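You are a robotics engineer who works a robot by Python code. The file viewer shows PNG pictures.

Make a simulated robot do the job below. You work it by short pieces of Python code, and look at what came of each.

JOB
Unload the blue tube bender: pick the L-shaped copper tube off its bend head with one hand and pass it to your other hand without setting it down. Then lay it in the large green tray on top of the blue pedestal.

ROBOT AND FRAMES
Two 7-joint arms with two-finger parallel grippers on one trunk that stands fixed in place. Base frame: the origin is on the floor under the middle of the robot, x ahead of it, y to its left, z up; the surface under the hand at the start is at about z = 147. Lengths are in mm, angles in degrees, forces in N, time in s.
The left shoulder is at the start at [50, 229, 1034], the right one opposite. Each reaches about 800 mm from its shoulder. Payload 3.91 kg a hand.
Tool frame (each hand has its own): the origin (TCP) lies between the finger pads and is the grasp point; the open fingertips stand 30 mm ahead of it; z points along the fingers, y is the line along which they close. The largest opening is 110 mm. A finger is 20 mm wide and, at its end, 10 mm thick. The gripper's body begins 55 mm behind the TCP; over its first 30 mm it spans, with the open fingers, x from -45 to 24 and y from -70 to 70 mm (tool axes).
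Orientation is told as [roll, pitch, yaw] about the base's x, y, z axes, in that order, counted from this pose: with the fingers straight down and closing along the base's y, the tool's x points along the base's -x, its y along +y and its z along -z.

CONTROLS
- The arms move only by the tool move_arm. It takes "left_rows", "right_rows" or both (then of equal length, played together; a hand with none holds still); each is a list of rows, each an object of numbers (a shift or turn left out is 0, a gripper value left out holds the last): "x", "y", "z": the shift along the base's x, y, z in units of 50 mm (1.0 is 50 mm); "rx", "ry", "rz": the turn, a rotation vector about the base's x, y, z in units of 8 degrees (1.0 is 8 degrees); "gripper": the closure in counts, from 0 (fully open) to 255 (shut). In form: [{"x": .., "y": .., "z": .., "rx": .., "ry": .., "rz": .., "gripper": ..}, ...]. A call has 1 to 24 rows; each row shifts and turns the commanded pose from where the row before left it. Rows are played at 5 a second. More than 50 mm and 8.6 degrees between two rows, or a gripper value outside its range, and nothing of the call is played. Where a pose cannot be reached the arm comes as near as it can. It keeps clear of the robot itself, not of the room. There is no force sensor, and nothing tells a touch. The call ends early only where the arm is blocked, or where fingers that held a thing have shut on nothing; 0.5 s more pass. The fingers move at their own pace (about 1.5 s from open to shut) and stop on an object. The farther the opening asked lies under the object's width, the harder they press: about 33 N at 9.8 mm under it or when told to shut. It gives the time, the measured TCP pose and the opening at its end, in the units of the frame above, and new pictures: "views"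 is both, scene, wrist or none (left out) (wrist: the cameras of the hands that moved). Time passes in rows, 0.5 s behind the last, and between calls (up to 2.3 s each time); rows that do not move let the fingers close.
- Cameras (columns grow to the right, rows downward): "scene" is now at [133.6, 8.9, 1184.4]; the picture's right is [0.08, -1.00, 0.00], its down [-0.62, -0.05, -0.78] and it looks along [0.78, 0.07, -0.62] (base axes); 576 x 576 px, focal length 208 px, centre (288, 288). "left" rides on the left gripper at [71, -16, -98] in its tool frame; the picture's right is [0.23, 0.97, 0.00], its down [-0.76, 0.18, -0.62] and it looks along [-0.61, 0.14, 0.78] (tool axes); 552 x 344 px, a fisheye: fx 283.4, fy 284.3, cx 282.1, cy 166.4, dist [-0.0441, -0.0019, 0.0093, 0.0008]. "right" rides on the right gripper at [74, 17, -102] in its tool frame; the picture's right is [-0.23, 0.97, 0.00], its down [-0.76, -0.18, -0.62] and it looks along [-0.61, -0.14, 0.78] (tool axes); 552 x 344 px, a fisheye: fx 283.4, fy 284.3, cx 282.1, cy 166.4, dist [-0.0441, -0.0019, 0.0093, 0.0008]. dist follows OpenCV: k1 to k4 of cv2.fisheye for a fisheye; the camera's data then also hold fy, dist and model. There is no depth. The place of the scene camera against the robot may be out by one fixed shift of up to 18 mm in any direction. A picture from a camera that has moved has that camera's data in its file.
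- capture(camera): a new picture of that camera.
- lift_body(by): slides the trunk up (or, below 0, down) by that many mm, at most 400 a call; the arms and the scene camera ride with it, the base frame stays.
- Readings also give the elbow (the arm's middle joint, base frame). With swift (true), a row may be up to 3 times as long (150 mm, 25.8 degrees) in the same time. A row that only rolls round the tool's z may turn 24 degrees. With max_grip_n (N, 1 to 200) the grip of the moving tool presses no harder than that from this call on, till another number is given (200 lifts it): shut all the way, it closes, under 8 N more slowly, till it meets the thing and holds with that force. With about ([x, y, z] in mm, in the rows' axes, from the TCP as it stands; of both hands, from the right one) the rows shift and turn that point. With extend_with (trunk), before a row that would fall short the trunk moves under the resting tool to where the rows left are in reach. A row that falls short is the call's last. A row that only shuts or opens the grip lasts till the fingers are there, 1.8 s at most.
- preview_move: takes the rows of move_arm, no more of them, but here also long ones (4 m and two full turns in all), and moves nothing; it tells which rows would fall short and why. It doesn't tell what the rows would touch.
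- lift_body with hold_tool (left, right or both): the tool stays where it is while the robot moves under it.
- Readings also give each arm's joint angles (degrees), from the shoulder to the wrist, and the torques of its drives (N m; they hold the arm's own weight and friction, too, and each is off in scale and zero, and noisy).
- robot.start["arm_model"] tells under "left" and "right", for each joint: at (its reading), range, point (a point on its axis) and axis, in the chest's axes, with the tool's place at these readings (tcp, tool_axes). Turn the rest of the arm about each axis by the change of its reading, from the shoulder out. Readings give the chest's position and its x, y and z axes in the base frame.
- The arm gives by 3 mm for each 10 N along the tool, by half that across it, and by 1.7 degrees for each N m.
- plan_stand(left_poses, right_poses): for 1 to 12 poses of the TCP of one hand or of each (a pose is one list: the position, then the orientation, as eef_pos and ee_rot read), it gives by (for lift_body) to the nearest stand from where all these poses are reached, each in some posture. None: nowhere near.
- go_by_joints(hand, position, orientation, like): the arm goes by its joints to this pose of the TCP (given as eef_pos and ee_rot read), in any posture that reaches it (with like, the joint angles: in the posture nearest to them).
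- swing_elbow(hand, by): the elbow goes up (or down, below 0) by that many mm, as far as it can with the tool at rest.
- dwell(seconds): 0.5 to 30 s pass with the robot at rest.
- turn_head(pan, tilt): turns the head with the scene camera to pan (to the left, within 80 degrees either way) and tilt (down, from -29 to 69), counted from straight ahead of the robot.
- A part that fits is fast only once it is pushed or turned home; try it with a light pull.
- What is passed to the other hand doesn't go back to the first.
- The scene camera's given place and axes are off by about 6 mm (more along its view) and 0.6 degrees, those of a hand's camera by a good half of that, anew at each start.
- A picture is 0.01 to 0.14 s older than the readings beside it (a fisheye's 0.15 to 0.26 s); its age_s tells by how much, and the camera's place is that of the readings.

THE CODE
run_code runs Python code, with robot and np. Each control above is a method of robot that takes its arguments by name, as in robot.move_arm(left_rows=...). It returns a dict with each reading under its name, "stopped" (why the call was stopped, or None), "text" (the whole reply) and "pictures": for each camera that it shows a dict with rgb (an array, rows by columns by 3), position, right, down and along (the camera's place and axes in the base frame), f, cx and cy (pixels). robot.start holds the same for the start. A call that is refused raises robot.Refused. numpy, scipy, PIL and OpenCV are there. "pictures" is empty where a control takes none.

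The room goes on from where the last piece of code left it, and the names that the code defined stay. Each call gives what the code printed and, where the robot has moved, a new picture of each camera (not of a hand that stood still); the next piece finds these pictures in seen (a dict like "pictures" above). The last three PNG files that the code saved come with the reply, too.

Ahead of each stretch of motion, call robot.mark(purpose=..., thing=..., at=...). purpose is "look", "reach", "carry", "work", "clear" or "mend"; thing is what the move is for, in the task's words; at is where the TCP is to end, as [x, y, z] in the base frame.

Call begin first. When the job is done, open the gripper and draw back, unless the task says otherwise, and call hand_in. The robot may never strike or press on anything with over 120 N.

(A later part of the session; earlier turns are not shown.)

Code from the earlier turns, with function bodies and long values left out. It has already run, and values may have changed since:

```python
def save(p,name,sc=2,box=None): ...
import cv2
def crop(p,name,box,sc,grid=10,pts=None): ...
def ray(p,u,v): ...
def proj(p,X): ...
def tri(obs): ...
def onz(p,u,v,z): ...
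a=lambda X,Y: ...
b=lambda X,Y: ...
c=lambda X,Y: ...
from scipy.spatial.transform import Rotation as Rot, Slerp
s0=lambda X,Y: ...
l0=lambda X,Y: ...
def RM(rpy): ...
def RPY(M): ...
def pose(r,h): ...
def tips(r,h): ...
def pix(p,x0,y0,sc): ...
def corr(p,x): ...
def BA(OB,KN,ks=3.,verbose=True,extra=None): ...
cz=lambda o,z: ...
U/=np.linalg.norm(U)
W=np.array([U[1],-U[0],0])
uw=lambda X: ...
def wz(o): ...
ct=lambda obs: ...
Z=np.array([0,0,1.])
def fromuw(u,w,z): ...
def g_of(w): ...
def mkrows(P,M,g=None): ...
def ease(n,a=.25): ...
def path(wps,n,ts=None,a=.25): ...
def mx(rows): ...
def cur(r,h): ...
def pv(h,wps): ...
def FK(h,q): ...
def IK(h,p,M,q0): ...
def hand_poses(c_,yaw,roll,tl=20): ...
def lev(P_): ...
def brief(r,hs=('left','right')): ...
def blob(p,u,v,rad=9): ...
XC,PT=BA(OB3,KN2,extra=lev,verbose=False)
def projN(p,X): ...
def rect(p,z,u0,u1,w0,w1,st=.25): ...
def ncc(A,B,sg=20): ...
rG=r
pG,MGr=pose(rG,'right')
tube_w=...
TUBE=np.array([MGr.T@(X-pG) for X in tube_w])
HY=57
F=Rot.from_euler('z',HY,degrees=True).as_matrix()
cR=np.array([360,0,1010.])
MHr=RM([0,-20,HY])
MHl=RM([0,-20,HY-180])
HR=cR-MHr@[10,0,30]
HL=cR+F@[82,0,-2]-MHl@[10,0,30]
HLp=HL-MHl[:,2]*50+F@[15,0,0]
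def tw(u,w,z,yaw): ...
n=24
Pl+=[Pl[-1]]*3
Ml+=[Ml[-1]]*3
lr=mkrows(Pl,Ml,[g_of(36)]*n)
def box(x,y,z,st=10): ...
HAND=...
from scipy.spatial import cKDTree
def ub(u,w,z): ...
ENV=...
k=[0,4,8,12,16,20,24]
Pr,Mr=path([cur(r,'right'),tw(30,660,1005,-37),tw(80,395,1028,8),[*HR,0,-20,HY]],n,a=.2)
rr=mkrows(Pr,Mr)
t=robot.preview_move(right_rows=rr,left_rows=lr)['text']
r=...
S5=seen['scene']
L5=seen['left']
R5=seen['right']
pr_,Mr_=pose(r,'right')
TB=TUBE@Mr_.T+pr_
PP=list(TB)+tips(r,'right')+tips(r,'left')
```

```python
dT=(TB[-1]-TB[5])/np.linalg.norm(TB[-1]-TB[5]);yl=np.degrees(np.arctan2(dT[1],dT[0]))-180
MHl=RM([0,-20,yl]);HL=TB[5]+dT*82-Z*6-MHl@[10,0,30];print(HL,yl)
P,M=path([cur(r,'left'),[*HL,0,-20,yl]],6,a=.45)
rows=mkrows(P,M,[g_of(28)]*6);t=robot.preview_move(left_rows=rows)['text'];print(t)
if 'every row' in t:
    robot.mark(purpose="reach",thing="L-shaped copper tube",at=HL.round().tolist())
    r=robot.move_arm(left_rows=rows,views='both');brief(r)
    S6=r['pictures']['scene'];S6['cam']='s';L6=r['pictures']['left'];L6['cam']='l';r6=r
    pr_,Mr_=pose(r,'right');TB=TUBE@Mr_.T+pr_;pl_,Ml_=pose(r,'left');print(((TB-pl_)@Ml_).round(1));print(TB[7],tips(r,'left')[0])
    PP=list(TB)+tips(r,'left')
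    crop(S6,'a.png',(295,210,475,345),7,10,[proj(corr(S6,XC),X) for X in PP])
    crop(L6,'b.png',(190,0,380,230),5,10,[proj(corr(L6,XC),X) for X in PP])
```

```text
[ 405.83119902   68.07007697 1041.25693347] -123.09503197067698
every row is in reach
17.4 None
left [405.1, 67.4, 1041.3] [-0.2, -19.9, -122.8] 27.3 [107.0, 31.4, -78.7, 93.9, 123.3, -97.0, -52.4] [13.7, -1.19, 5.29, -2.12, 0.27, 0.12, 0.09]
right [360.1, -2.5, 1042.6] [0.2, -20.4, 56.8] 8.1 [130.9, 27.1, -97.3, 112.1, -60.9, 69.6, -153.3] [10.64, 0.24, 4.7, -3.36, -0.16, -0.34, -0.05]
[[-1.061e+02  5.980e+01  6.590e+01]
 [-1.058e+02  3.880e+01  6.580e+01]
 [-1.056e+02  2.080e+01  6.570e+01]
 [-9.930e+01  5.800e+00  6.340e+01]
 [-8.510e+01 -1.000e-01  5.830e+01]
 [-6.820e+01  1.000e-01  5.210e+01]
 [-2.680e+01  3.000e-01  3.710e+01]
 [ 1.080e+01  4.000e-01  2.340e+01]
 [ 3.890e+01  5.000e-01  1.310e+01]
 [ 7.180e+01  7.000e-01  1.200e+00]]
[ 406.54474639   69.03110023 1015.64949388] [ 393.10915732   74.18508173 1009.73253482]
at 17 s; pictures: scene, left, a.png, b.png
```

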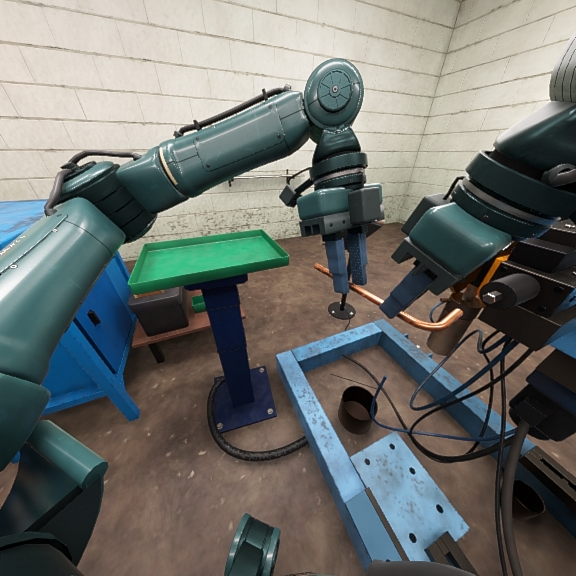

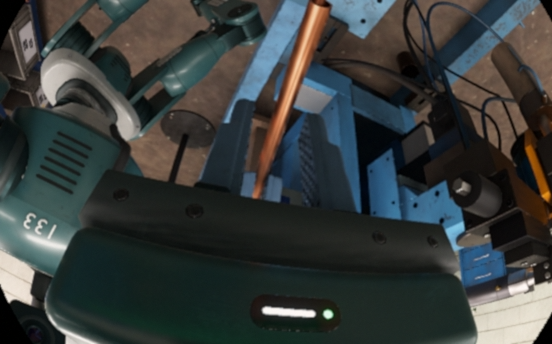

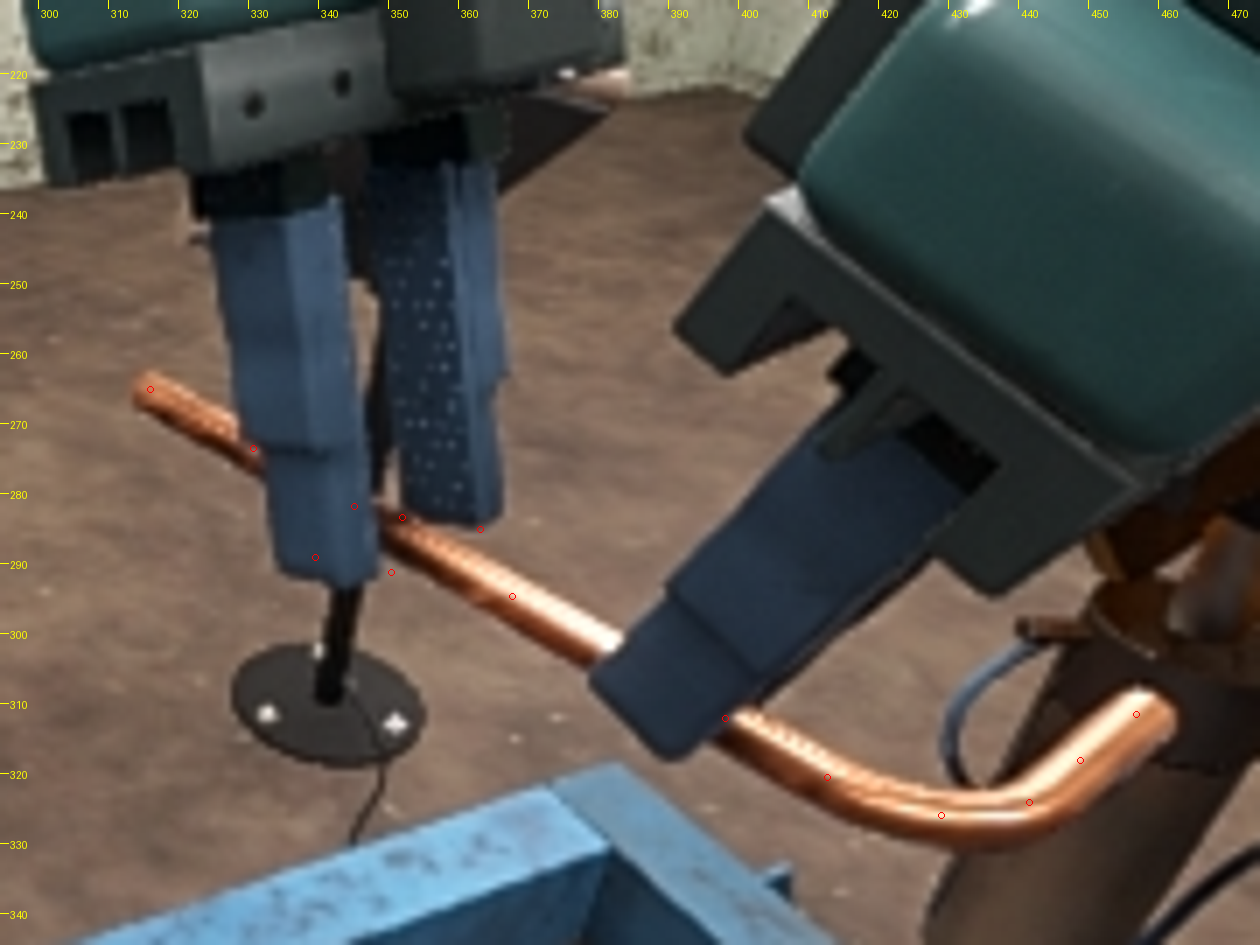

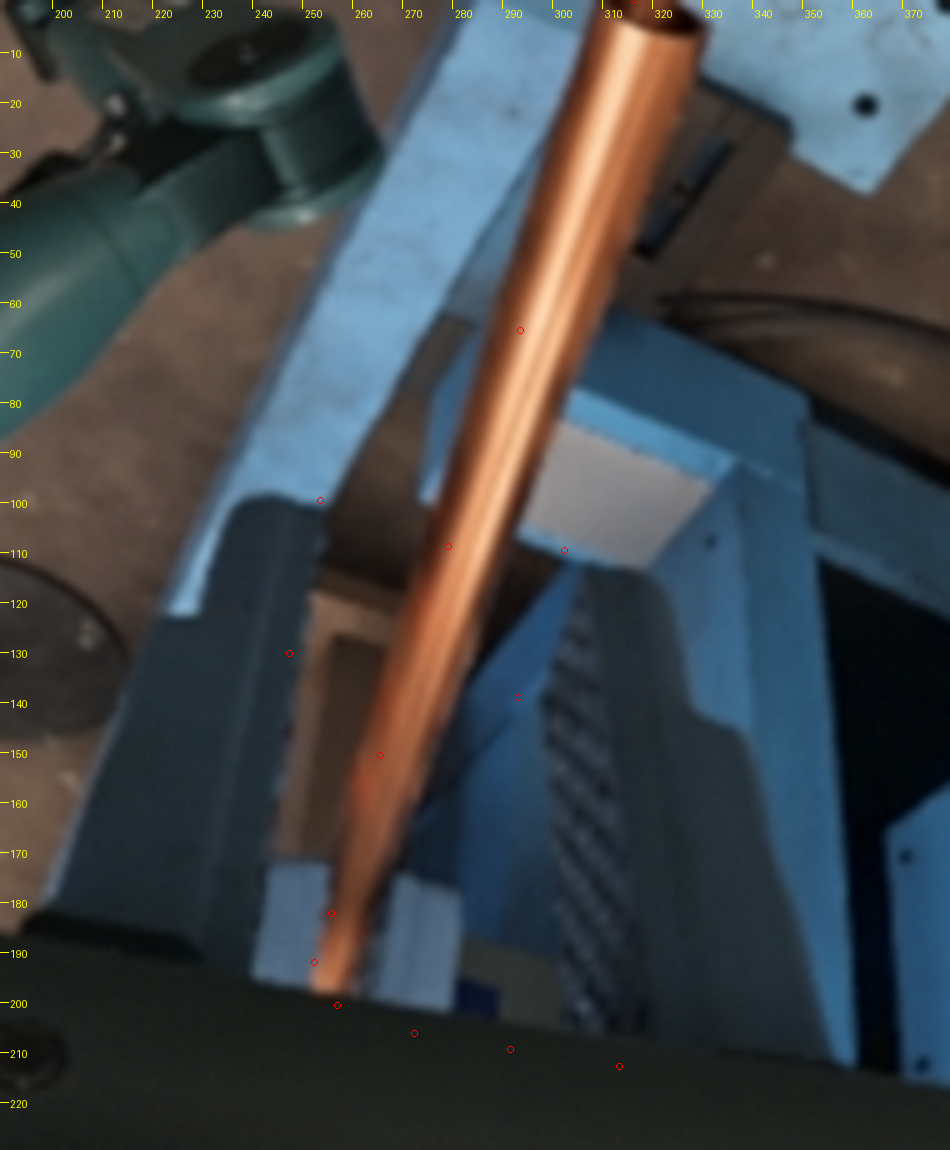

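```python
r=robot.move_arm(left_rows=[{'z':-1.5/50},{'gripper':255}],views='both');brief(r)
S7=r['pictures']['scene'];S7['cam']='s';L7=r['pictures']['left'];L7['cam']='l';r7=r
pr_,Mr_=pose(r,'right');TB=TUBE@Mr_.T+pr_;pl_,Ml_=pose(r,'left');TUBEL=(TB-pl_)@Ml_;print(TUBEL.round(1))
PP=list(TB)+tips(r,'left')
crop(S7,'a.png',(295,210,475,345),7,10,[proj(corr(S7,XC),X) for X in PP])
crop(L7,'b.png',(190,0,380,230),4,10)
```

```text
18.3 None
left [404.1, 67.8, 1040.6] [-0.2, -19.9, -122.8] 8.2 [106.9, 31.4, -78.7, 94.1, 123.2, -96.8, -52.4] [13.84, -0.42, 5.39, -2.19, 0.34, 0.0, 0.07]
right [360.0, -2.5, 1042.6] [0.2, -20.4, 56.8] 8.1 [130.8, 27.1, -97.3, 112.0, -60.8, 69.6, -153.3] [10.37, 0.17, 4.57, -3.45, -0.21, -0.27, -0.06]
[[-106.1   60.7   65.2]
 [-105.9   39.7   65.1]
 [-105.7   21.7   65. ]
 [ -99.4    6.8   62.7]
 [ -85.2    0.8   57.6]
 [ -68.3    1.1   51.4]
 [ -26.9    1.2   36.4]
 [  10.7    1.4   22.7]
 [  38.9    1.5   12.4]
 [  71.7    1.7    0.4]]
at 18 s; pictures: scene, left, a.png, b.png
```

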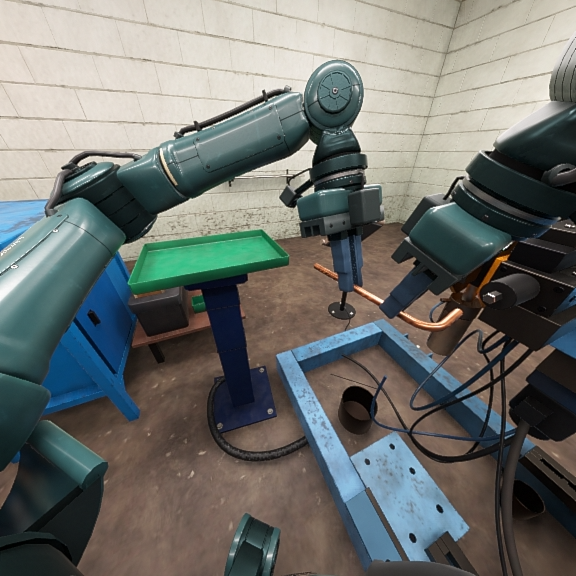

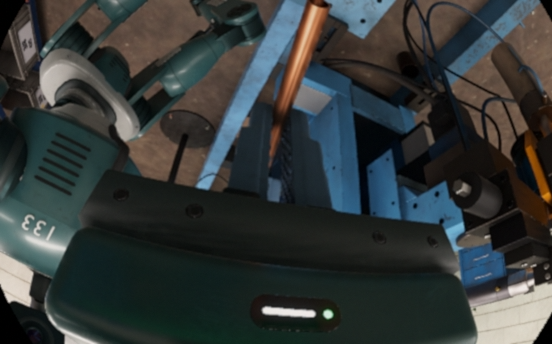

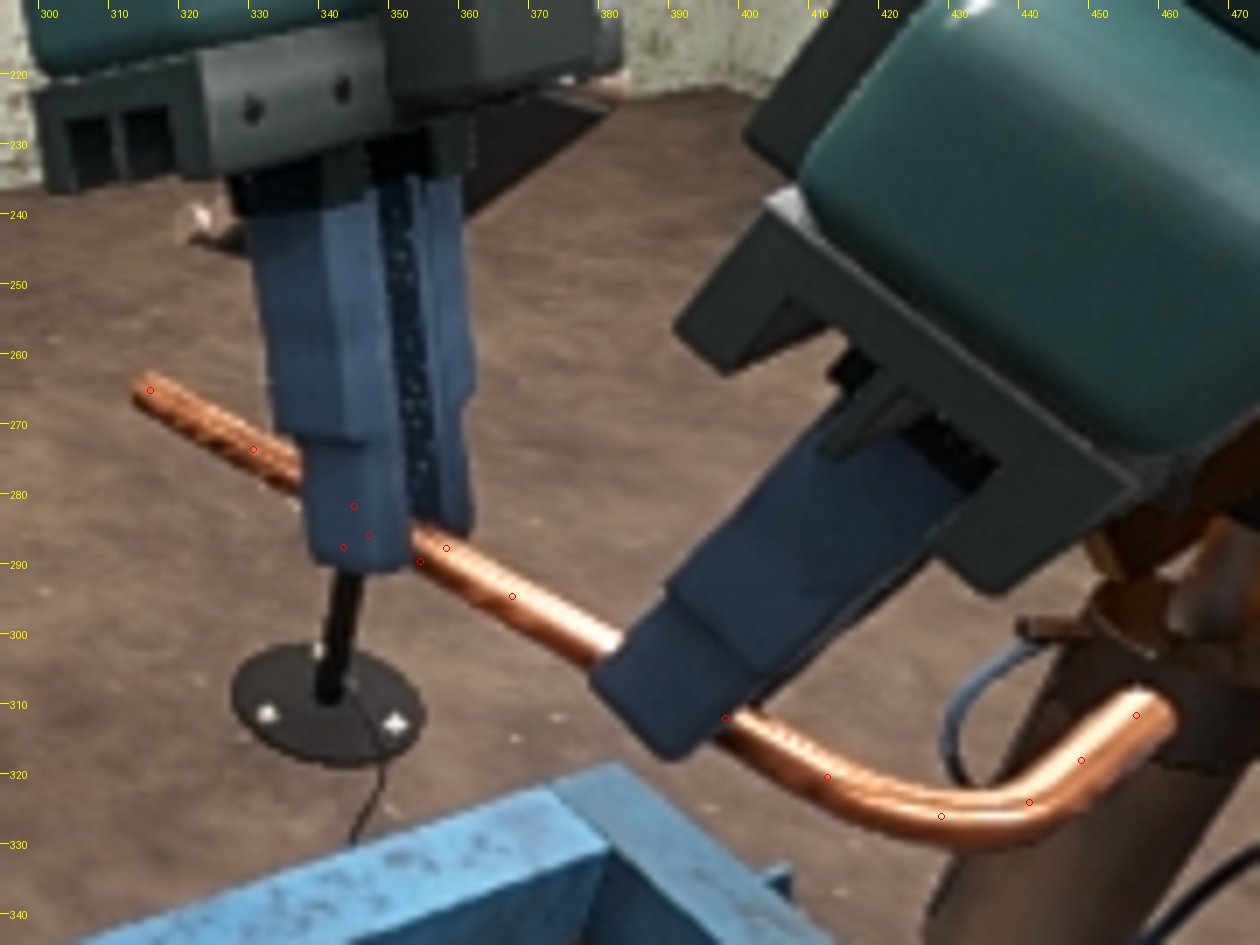

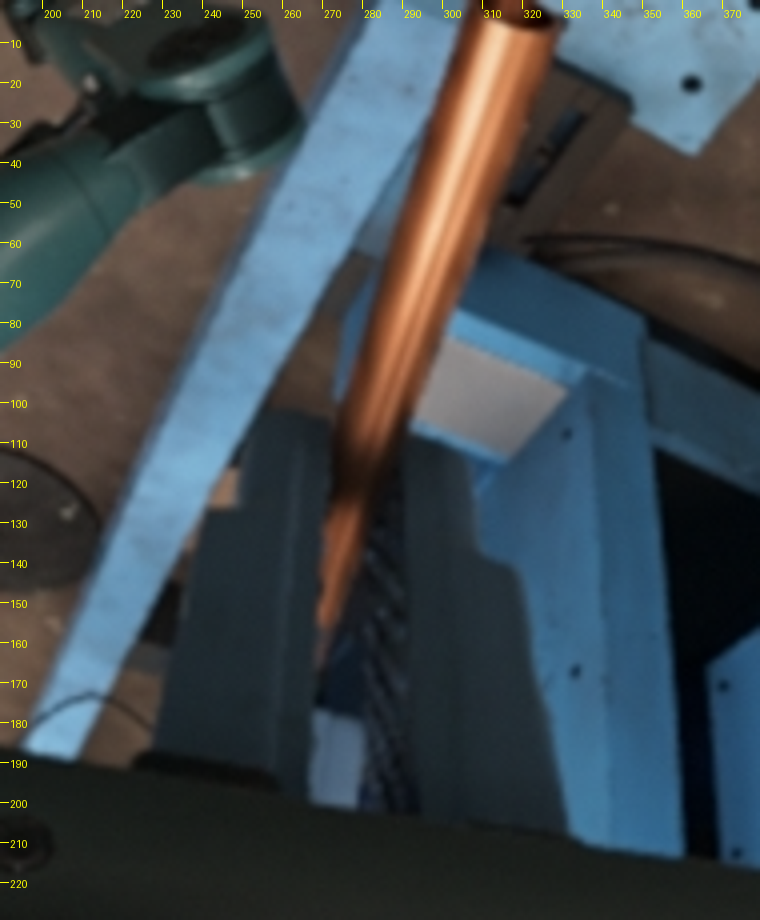

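```python
p0=np.array(r['right_eef_pos']);END=[330,-140,1115,0,-15,35]
P,M=path([cur(r,'right'),[*(p0-Mr_[:,2]*40),*r['right_ee_rot']],END],8,a=.35)
rows=[{'gripper':g_of(35)}]+mkrows(P,M,[0]*8);print(mx(rows[1:]));t=robot.preview_move(right_rows=rows)['text'];print(t)
if 'every row' in t:
    robot.mark(purpose="clear",thing="L-shaped copper tube",at=END[:3])
    r=robot.move_arm(right_rows=rows,views='scene');brief(r)
    S8=r['pictures']['scene'];S8['cam']='s';r8=r
    pl_,Ml_=pose(r,'left')
    crop(S8,'a.png',(295,210,475,345),7,10,[proj(corr(S8,XC),X) for X in TUBEL@Ml_.T+pl_])
```

```text
(np.float64(34.766299409179844), np.float64(6.9498615788998475))
every row is in reach
21.0 None
left [404.0, 67.8, 1040.4] [-0.2, -19.9, -122.8] 8.2 [106.9, 31.4, -78.7, 94.1, 123.2, -96.8, -52.4] [13.97, -0.57, 5.58, -2.29, 0.36, 0.08, 0.08]
right [327.9, -139.5, 1115.1] [-0.1, -14.8, 34.9] 109.7 [144.2, 45.9, -97.5, 115.0, -51.1, 90.6, -144.0] [7.91, -2.76, 3.59, -3.8, -0.17, -0.09, -0.1]
at 21 s; pictures: scene, right, a.png
```

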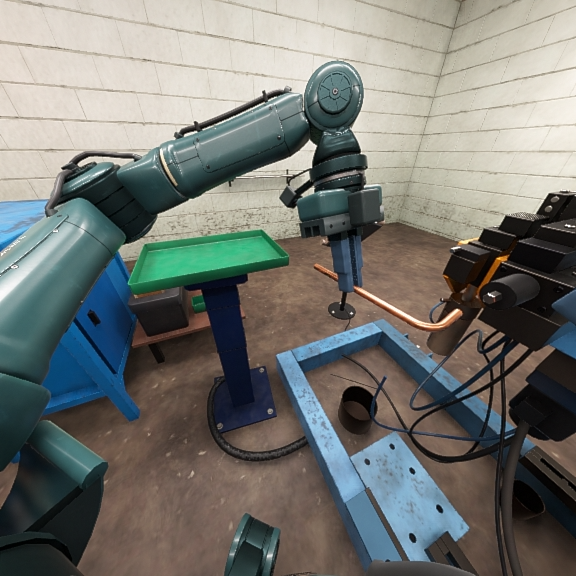

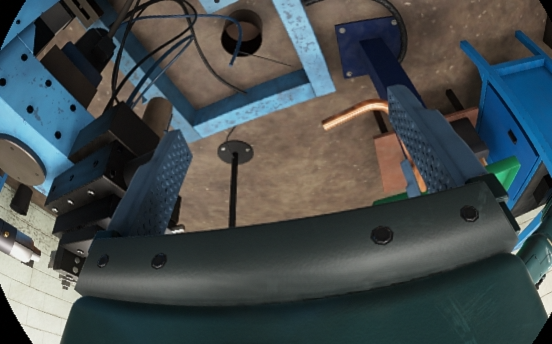

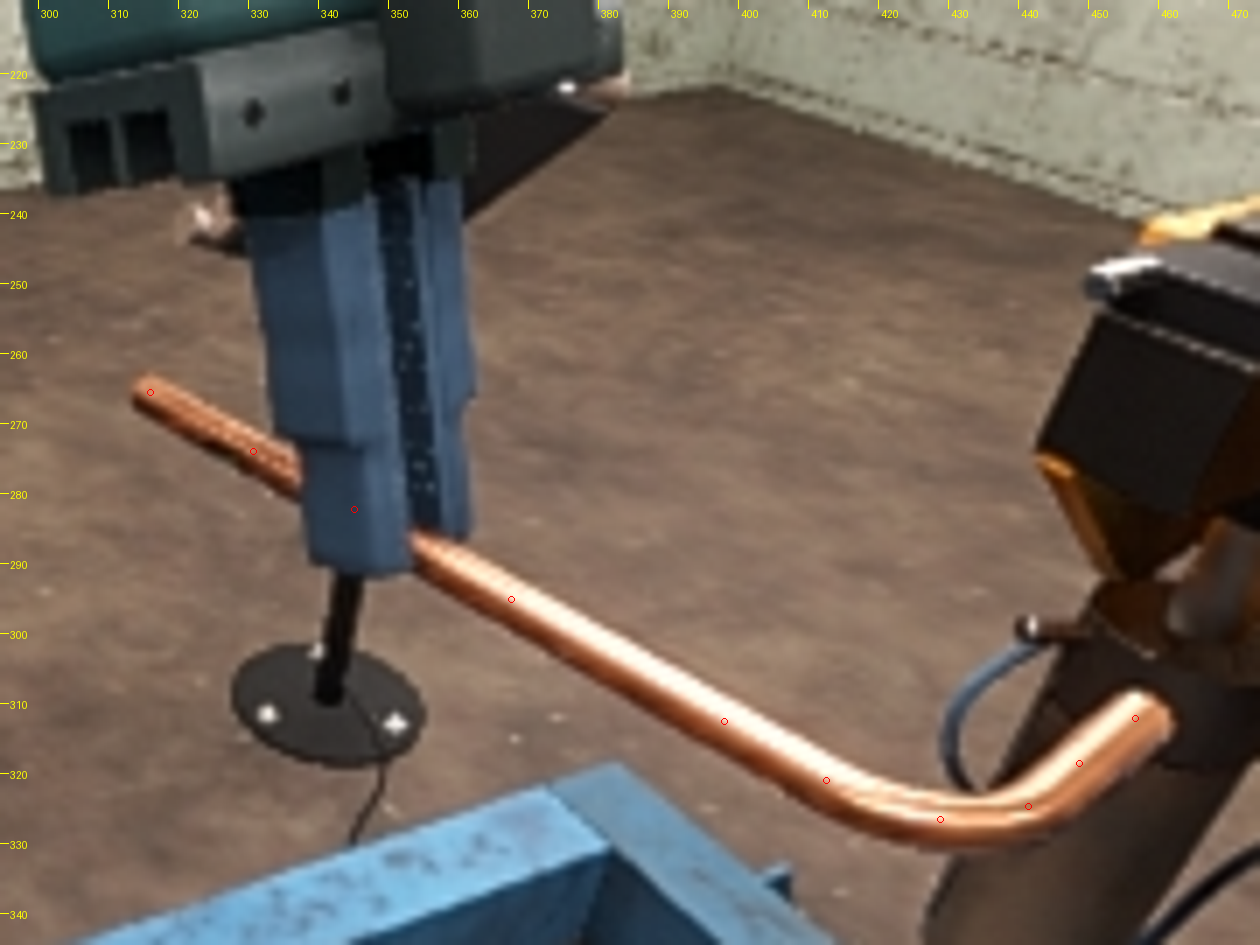

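```python
def place(yaw,uc,wc,z):
    M_=RM([0,-20,yaw]);T_=np.array([uw(X) for X in TUBEL@M_.T]);c_=(T_.min(0)+T_.max(0))/2
    p=fromuw(uc-c_[0],wc-c_[1],0);p[2]=z-(M_@[10,0,30])[2];return p,M_,T_-c_+[uc,wc,0]
for yaw in(-45,-30,-15,0):
  for uc in(810,830):
    p,M_,T_=place(yaw,uc,90,870);q_,e=IK('left',p,M_,np.array([108,35,-100,50,100,-85,20.]))
    print(yaw,uc,p.round(),q_.round(),round(e),T_.min(0)[:2].round(),T_.max(0)[:2].round(),FK('left',q_)[2][3].round())
YP=-35;PL,MP,_=place(YP,815,90,870);PLp=PL+Z*55
P,M=path([cur(r,'left'),[490,300,1020,0,-20,-78],[*PLp,0,-20,YP]],18,a=.25)
rows=mkrows(P,M);print(PL,mx(rows));print(robot.preview_move(left_rows=rows+[{'z':-.6},{'z':-.6}])['text'])
print([round(float((TUBEL@m.T+p)[:,2].min())) for p,m in zip(P,M)])
```

```text
-45 810 [598. 503. 902.] [ 96.  49. -92.  33. 108. -85. -61.] 0 [780.  -4.] [840. 184.] [ 269.  449. 1056.]
-45 830 [612. 517. 902.] [ 95.  37. -92.   8. 108. -88. -74.] 3 [800.  -4.] [860. 184.] [ 310.  398. 1057.]
-30 810 [596. 496. 902.] [ 98.  54. -96.  47. 105. -78. -38.] 0 [756.   2.] [864. 178.] [ 246.  469. 1059.]
-30 830 [611. 510. 902.] [ 97.  48. -94.  34. 106. -80. -45.] 0 [776.   2.] [884. 178.] [ 270.  448. 1058.]
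-15 810 [597. 490. 902.] [100.  56. -99.  55. 101. -74. -18.] 0 [737.  13.] [883. 167.] [ 236.  477. 1064.]
-15 830 [611. 504. 902.] [ 99.  52. -98.  45. 102. -75. -23.] 0 [757.  13.] [903. 167.] [ 254.  462. 1062.]
0 810 [600. 486. 902.] [ 102.   56. -102.   59.   96.  -72.    2.] 0 [722.  28.] [898. 152.] [ 235.  477. 1069.]
0 830 [614. 500. 902.] [ 101.   53. -101.   50.   98.  -72.   -3.] 0 [742.  28.] [918. 152.] [ 251.  464. 1067.]
[600.02322832 501.71071892 901.61098006] (np.float64(36.31659382177264), np.float64(6.490293678848151))
every row is in reach
[1015, 1015, 1015, 1015, 1013, 1011, 1008, 1004, 1000, 996, 990, 983, 975, 965, 953, 944, 937, 933, 932]
at 21 s; pictures: scene
```

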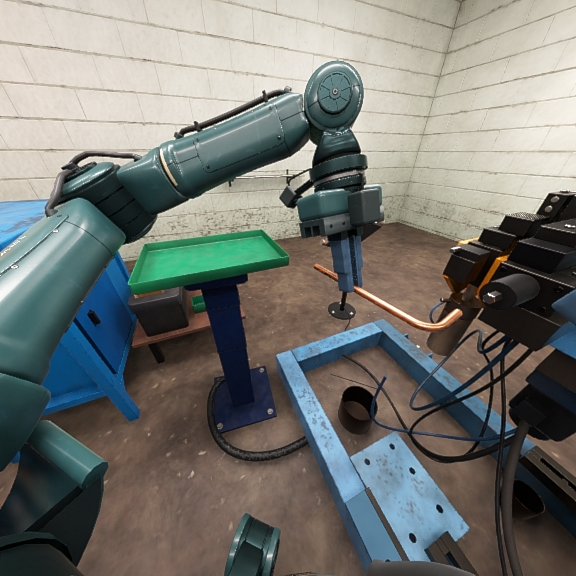

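```python
YP=-30;PL,MP,_=place(YP,818,90,870);PLp=PL+Z*52
P,M=path([cur(r,'left'),[495,310,1025,0,-20,-73],[*PLp,0,-20,YP]],18,a=.25)
rows=mkrows(P,M);t=robot.preview_move(left_rows=rows+[{'z':-.6},{'z':-.6}])['text'];print(PL,mx(rows),t)
if 'every row' in t:
    robot.mark(purpose="carry",thing="L-shaped copper tube",at=PL.round().tolist())
    r=robot.move_arm(left_rows=rows,views='both');brief(r)
    S9=r['pictures']['scene'];S9['cam']='s';L9=r['pictures']['left'];L9['cam']='l';r9=r
    pl_,Ml_=pose(r,'left');TK=[PT[k] for k in PT if k.startswith('t_')]
    crop(S9,'a.png',(115,195,305,315),7,10,[proj(corr(S9,XC),X) for X in list(TUBEL@Ml_.T+pl_)+TK])
    crop(L9,'b.png',(0,0,552,344),2.5,20,[proj(corr(L9,XC),X) for X in TK])
```

```text
[602.0023524  501.55883773 901.61098006] (np.float64(37.556257977566744), np.float64(6.858653206085356)) every row is in reach
25.0 None
left [602.8, 499.7, 953.1] [0.4, -20.2, -30.3] 8.2 [99.8, 49.6, -86.4, 37.7, 98.4, -86.6, -41.5] [15.15, -2.2, 3.44, 0.08, 0.22, 0.25, 0.09]
right [328.1, -139.4, 1115.2] [-0.1, -14.9, 35.1] 109.7 [144.2, 45.8, -97.4, 114.8, -51.1, 90.7, -144.1] [7.66, -3.4, 3.8, -3.68, -0.11, -0.16, -0.05]
at 25 s; pictures: scene, left, a.png, b.png
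```

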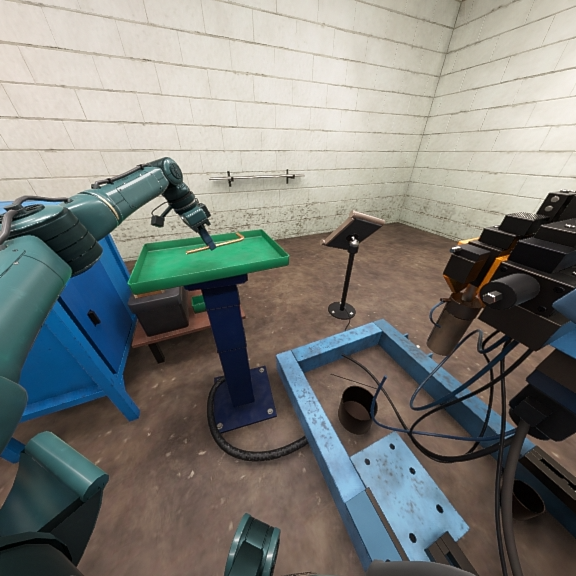

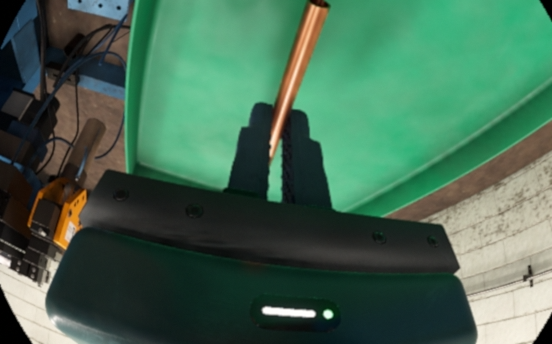

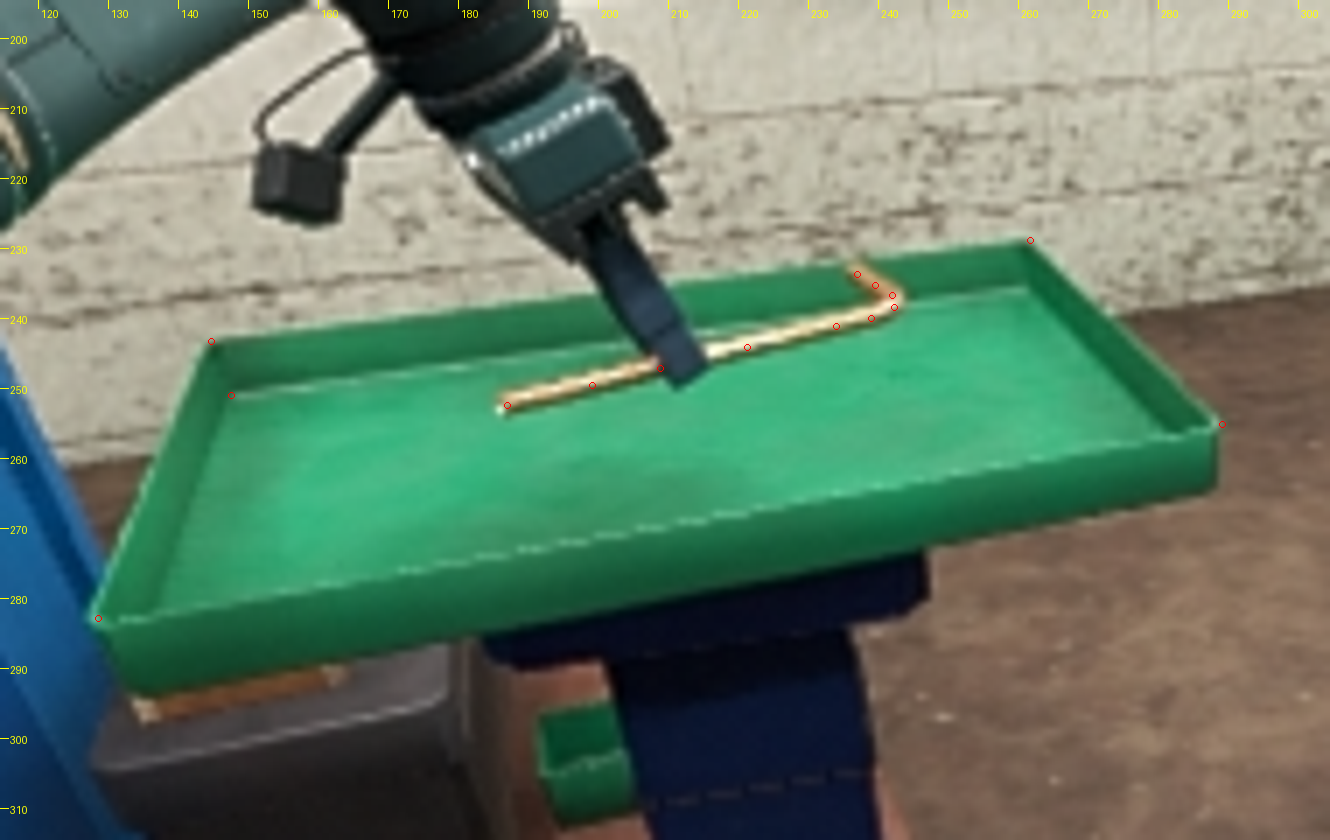

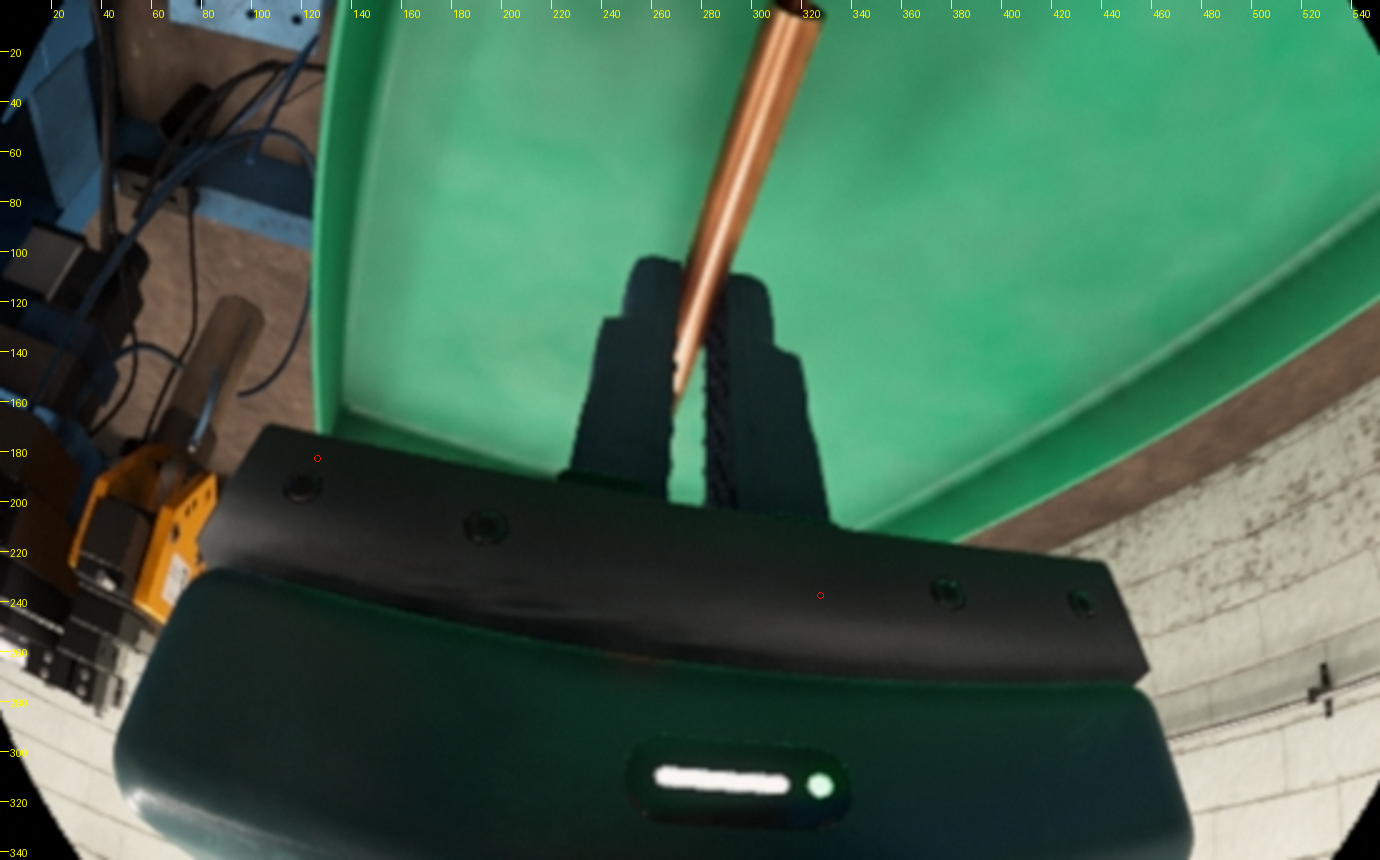

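```python
l9=pix(L9,0,0,2.5);s5t=pix(S5,115,215,7)
for z in(866,870,874):
    print(z)
    for nm,os in{'L9':[l9(870,522),l9(1050,428),l9(1200,332),l9(1370,205)],'S5':[s5t(232,257),s5t(600,206),s5t(1020,149)],'S0':[s0(157,315),s0(600,216),s0(920,141)],'L0':[l0(1046,567),l0(680,771)],'L9side':[l9(350,408),l9(450,441),l9(550,476)]}.items():
        print('  ',nm,[uw(cz(o,z))[:2].tolist() for o in os])
for z in(898,902):
    print(z,[uw(cz(o,z))[:2].tolist() for o in[l9(965,540),l9(1200,420),l9(1375,303),s5t(600,152),s5t(900,115)]])
print(np.array([uw(X) for X in TUBEL@Ml_.T+pl_])[[0,3,7,9]],uw(tips(r,'left')[0]))
```

```text
866
   L9 [[982.3, 253.8], [987.6, 124.3], [986.3, 35.6], [983.2, -59.0]]
   S5 [[989.5, -143.8], [991.7, 39.9], [992.7, 288.3]]
   S0 [[992.5, -144.8], [988.5, 73.4], [992.3, 288.8]]
   L0 [[986.3, -146.3], [989.4, 97.0]]
   L9side [[693.9, 302.4], [750.8, 302.7], [808.5, 307.4]]
870
   L9 [[976.3, 246.8], [981.4, 120.4], [980.2, 33.9], [977.1, -58.4]]
   S5 [[978.4, -141.3], [980.6, 40.0], [981.6, 285.3]]
   S0 [[980.7, -141.7], [976.8, 73.5], [980.4, 286.2]]
   L0 [[979.7, -142.7], [982.8, 97.9]]
   L9side [[695.0, 294.2], [750.5, 294.4], [806.8, 299.0]]
874
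   L9 [[970.4, 239.7], [975.4, 116.5], [974.1, 32.1], [971.1, -57.7]]
   S5 [[967.4, -138.7], [969.5, 40.3], [970.5, 282.4]]
   S0 [[968.9, -138.7], [965.0, 73.7], [968.7, 283.4]]
   L0 [[973.1, -139.2], [976.2, 98.9]]
   L9side [[696.1, 286.0], [750.1, 286.2], [805.1, 290.6]]
898 [[990.3, 188.7], [991.7, 50.4], [987.6, -40.0], [988.1, 46.5], [988.2, 215.3]]
902 [[982.7, 181.8], [984.0, 47.8], [980.1, -39.8], [975.8, 46.7], [975.9, 213.0]]
[[870.6 170.8 929. ]
 [816.7 177.9 928.6]
 [780.9  66.3 928.2]
 [764.2   3.5 927.9]] [776.5  70.7 921.5]
at 25 s; pictures: none, as the robot has not moved
```

```python
p0=np.array(r['left_eef_pos'])
P,M=path([cur(r,'left'),[*(p0-Z*51.5),0,-19.7,YP]],7,a=.5)
rows=mkrows(P,M)
r=robot.move_arm(left_rows=rows,views='both');brief(r,['left'])
S10=r['pictures']['scene'];S10['cam']='s';L10=r['pictures']['left'];L10['cam']='l';r10=r
pl_,Ml_=pose(r,'left');print(np.array([uw(X) for X in TUBEL@Ml_.T+pl_])[[0,3,7,9]],uw(tips(r,'left')[0]))
crop(S10,'a.png',(115,195,305,315),7,10)
crop(L10,'b.png',(0,0,552,344),2.5,20)
```

```text
26.8 None
left [602.3, 499.7, 903.6] [0.1, -19.7, -30.3] 8.2 [94.5, 51.6, -88.1, 41.1, 100.7, -80.7, -41.2] [13.65, -1.88, 3.66, -0.66, 0.3, -0.03, 0.02]
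[[869.9 170.4 878.1]
 [816.  177.4 878.1]
 [780.4  65.7 878.7]
 [763.8   2.9 879. ]] [775.9  70.2 872. ]
at 27 s; pictures: scene, left, a.png, b.png
```

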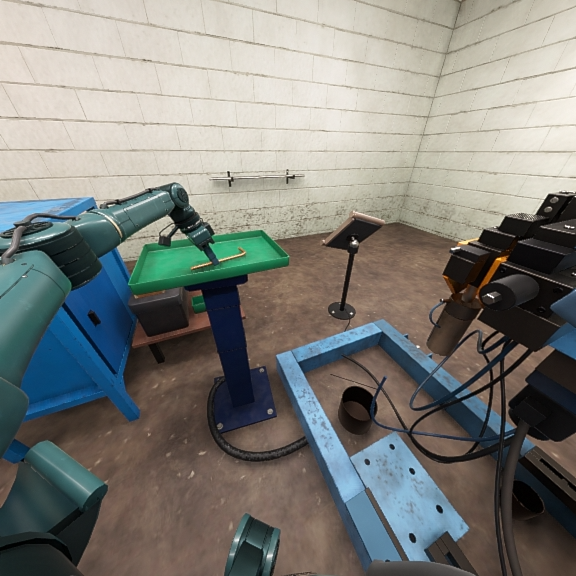

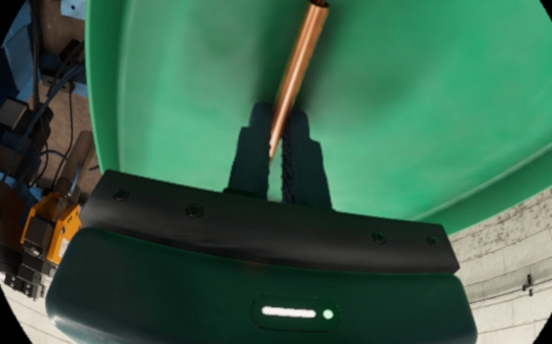

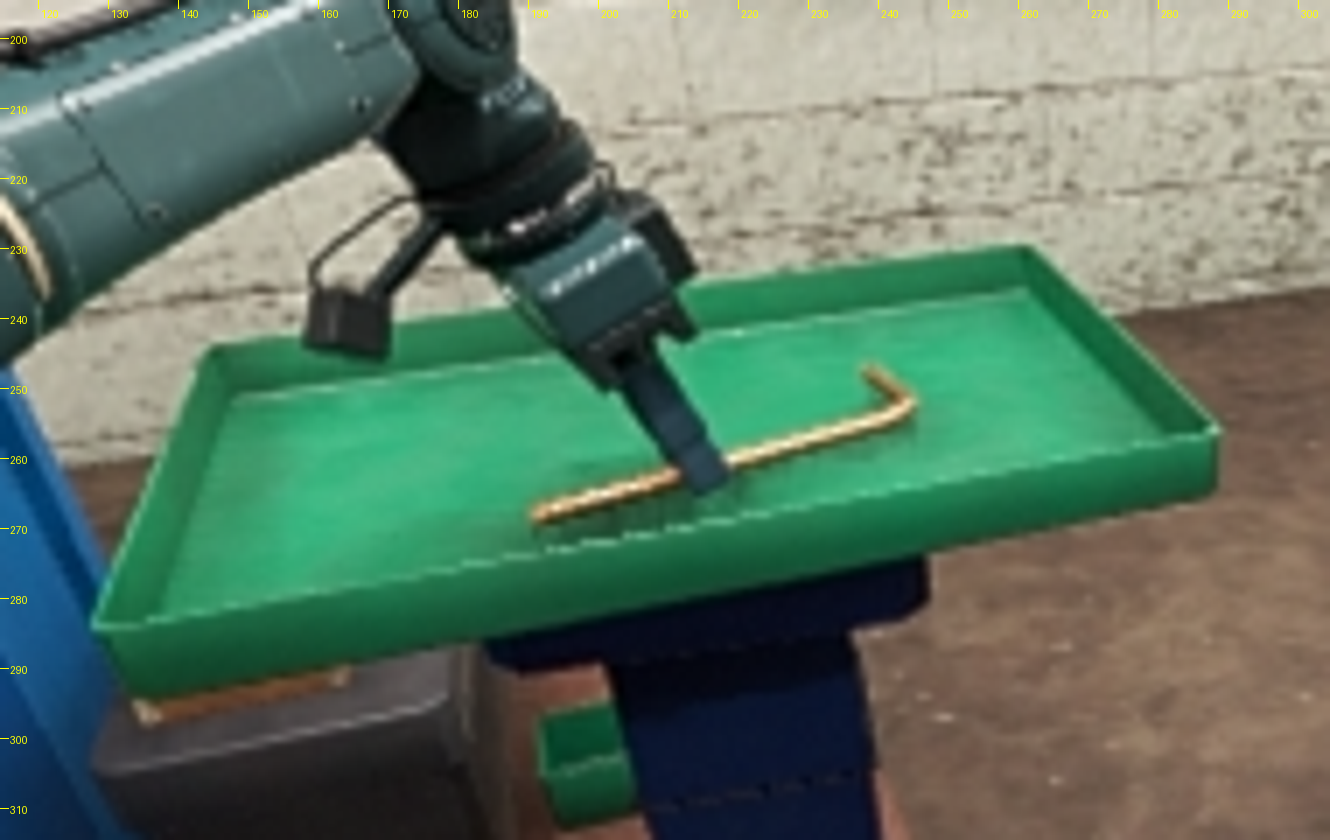

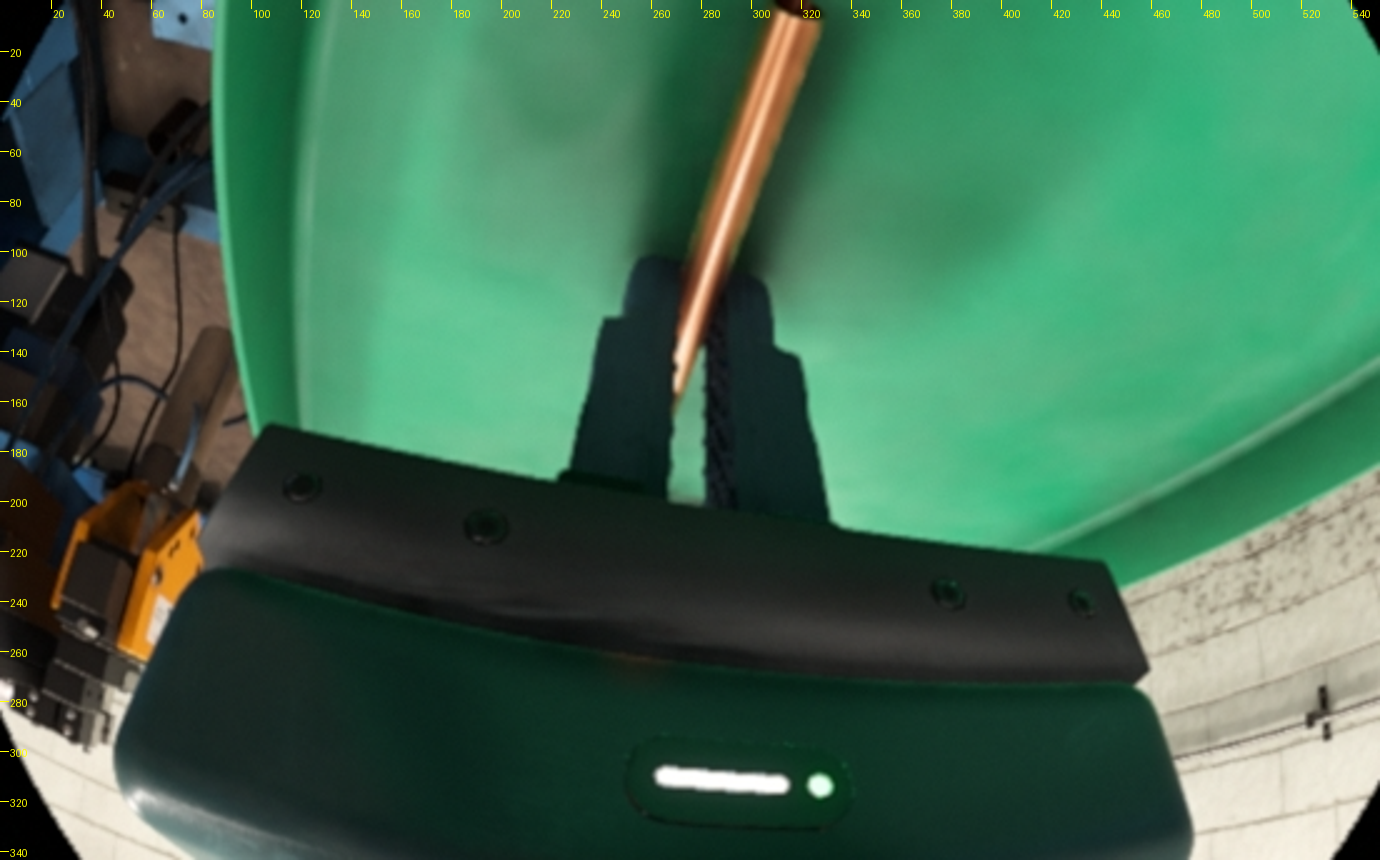

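```python
l10=pix(L10,0,0,2.5)
for z in(866,870,874):
    print(z)
    for nm,os in{'L9':[l9(1050,428),l9(1200,332),l9(1370,205)],'L10':[l10(1060,544),l10(1200,470),l10(1370,367)],'L9n':[l9(385,50),l9(358,200),l9(346,350)],'L10n':[l10(317,50),l10(304,200),l10(304,380)]}.items():
        print('  ',nm,[uw(cz(o,z))[:2].tolist() for o in os])
```

```text
866
   L9 [[987.6, 124.3], [986.3, 35.6], [983.2, -59.0]]
   L10 [[998.8, 137.1], [993.7, 57.5], [991.3, -26.4]]
   L9n [[687.2, 86.2], [687.7, 149.8], [689.6, 247.5]]
   L10n [[687.3, 55.1], [688.0, 100.6], [688.7, 191.2]]
870
   L9 [[981.4, 120.4], [980.2, 33.9], [977.1, -58.4]]
   L10 [[989.7, 131.1], [984.7, 54.4], [982.5, -26.6]]
   L9n [[688.5, 83.2], [688.9, 145.3], [690.9, 240.6]]
   L10n [[689.1, 51.9], [689.8, 95.9], [690.4, 183.3]]
874
   L9 [[975.4, 116.5], [974.1, 32.1], [971.1, -57.7]]
   L10 [[980.5, 125.1], [975.7, 51.2], [973.6, -26.9]]
   L9n [[689.7, 80.2], [690.2, 140.7], [692.0, 233.7]]
   L10n [[690.9, 48.9], [691.6, 91.2], [692.2, 175.4]]
at 27 s; pictures: none, as the robot has not moved
```

```python
r=robot.move_arm(left_rows=[{'z':-1.5/50}],views='none');brief(r,['left'])
p0=np.array(r['left_eef_pos']);END=[500,420,1095,0,-15,-15]
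P,M=path([cur(r,'left'),[*(p0+Z*55-U*10),*r['left_ee_rot']],END],9,a=.35)
rows=[{'gripper':g_of(32)}]+mkrows(P,M,[g_of(32)]+[0]*8);t=robot.preview_move(left_rows=rows)['text'];print(mx(rows[1:]),t)
if 'every row' in t:
    robot.mark(purpose="clear",thing="L-shaped copper tube",at=END[:3])
    r=robot.move_arm(left_rows=rows,views='both');brief(r)
    S11=r['pictures']['scene'];S11['cam']='s'
    crop(S11,'a.png',(115,195,305,315),7,10)
```

```text
27.2 None
left [602.3, 499.7, 903.6] [0.1, -19.9, -30.2] 8.2 [94.4, 51.6, -88.0, 41.1, 100.7, -80.6, -41.2] [11.66, -1.46, 2.78, 0.07, 0.25, -0.07, 0.06]
(np.float64(42.00231982766174), np.float64(4.185776288841681)) every row is in reach
30.2 None
left [500.3, 421.7, 1092.6] [-0.2, -14.9, -14.6] 110.2 [119.0, 59.6, -86.9, 73.4, 96.6, -106.1, 1.3] [11.64, -5.73, 4.68, -1.26, 0.16, 0.1, 0.04]
right [328.1, -139.4, 1115.1] [-0.1, -14.9, 35.1] 109.7 [144.2, 45.8, -97.4, 114.8, -51.1, 90.7, -144.1] [8.06, -2.68, 3.69, -3.57, -0.14, -0.19, -0.04]
at 30 s; pictures: scene, left, a.png
```

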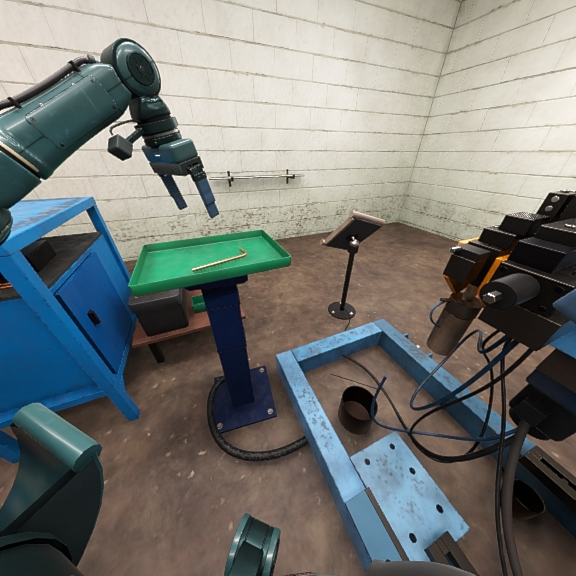

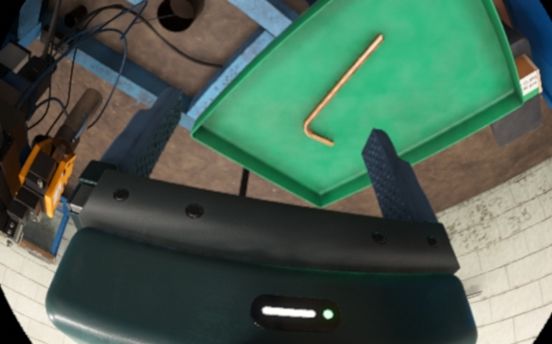

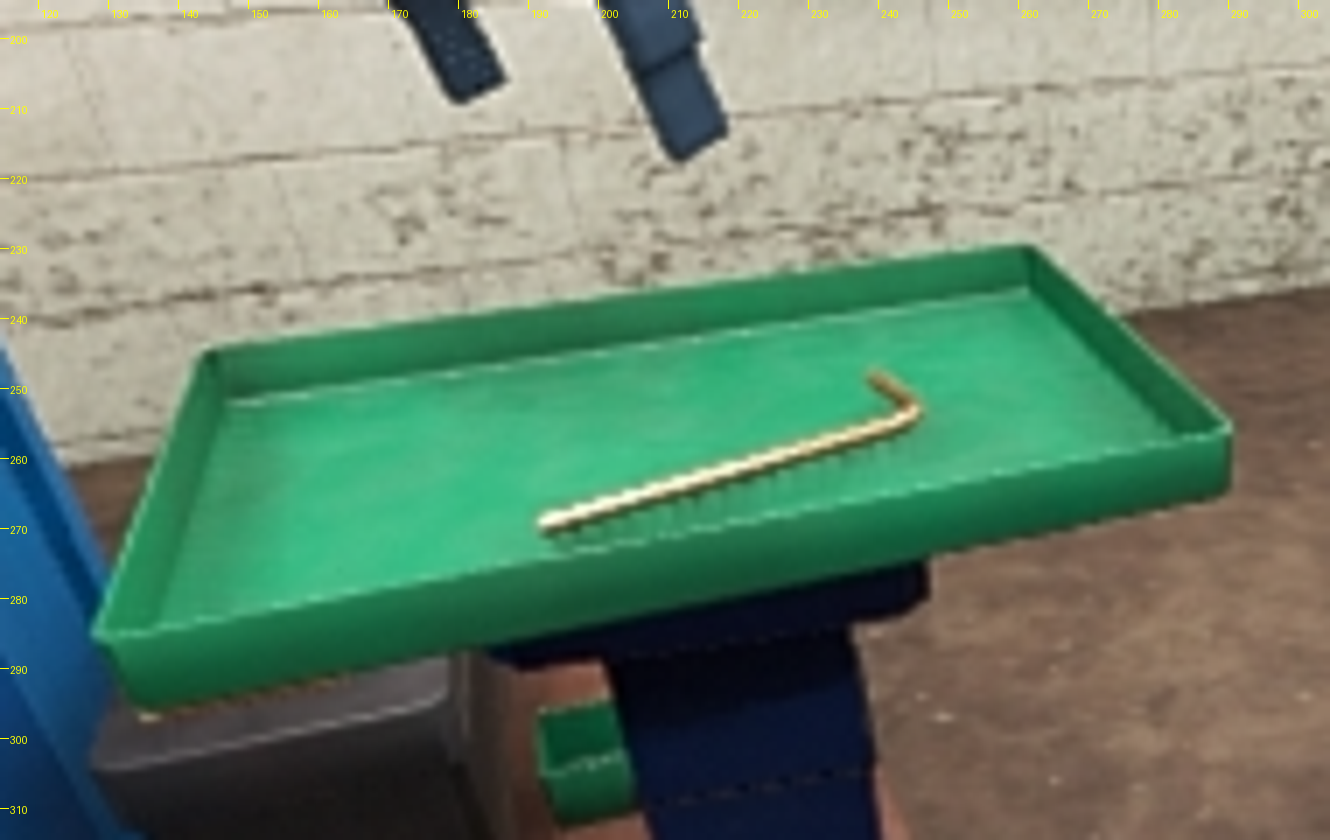

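```python
f9=pix(S9,115,195,7);f11=pix(S11,115,195,7)
for a9,a11 in[((92,621),(94,635)),((210,343),(205,352)),((1028,241),(1029,245)),((1217,425),(1231,428))]:
    A_=cz(f9(*a9),901);B_=cz(f11(*a11),901);print(A_,B_,(B_-A_).round(1))
S12=robot.capture(camera='scene')['pictures']['scene'];L12=robot.capture(camera='left')['pictures']['left']
g=lambda p,b_:np.asarray(p['rgb']).astype('float32').mean(2)[b_[1]:b_[3],b_[0]:b_[2]]
print(cv2.phaseCorrelate(g(S11,(125,225,295,295)),g(S12,(125,225,295,295))),cv2.phaseCorrelate(g(seen['left'],(200,0,360,200)),g(L12,(200,0,360,200))))
crop(S12,'a.png',(115,195,305,315),7,10);crop(L12,'b.png',(150,0,552,240),3,20)
```

```text
[389.3 583.8 901. ] [383.  573.8 901. ] [ -6.3 -10.    0. ]
[593.6 785.1 901. ] [583.6 775.8 901. ] [-10.   -9.3   0. ]
[898.2 479.6 901. ] [890.8 475.1 901. ] [-7.4 -4.5  0. ]
[695.5 275.2 901. ] [694.3 268.  901. ] [-1.2 -7.2  0. ]
((-0.011057895637918591, 0.0037527396497338827), 0.9994497690119861) ((0.014104414487349004, 0.0031340093832739058), 1.0038767557144166)
at 30 s; pictures: a.png, b.png
```

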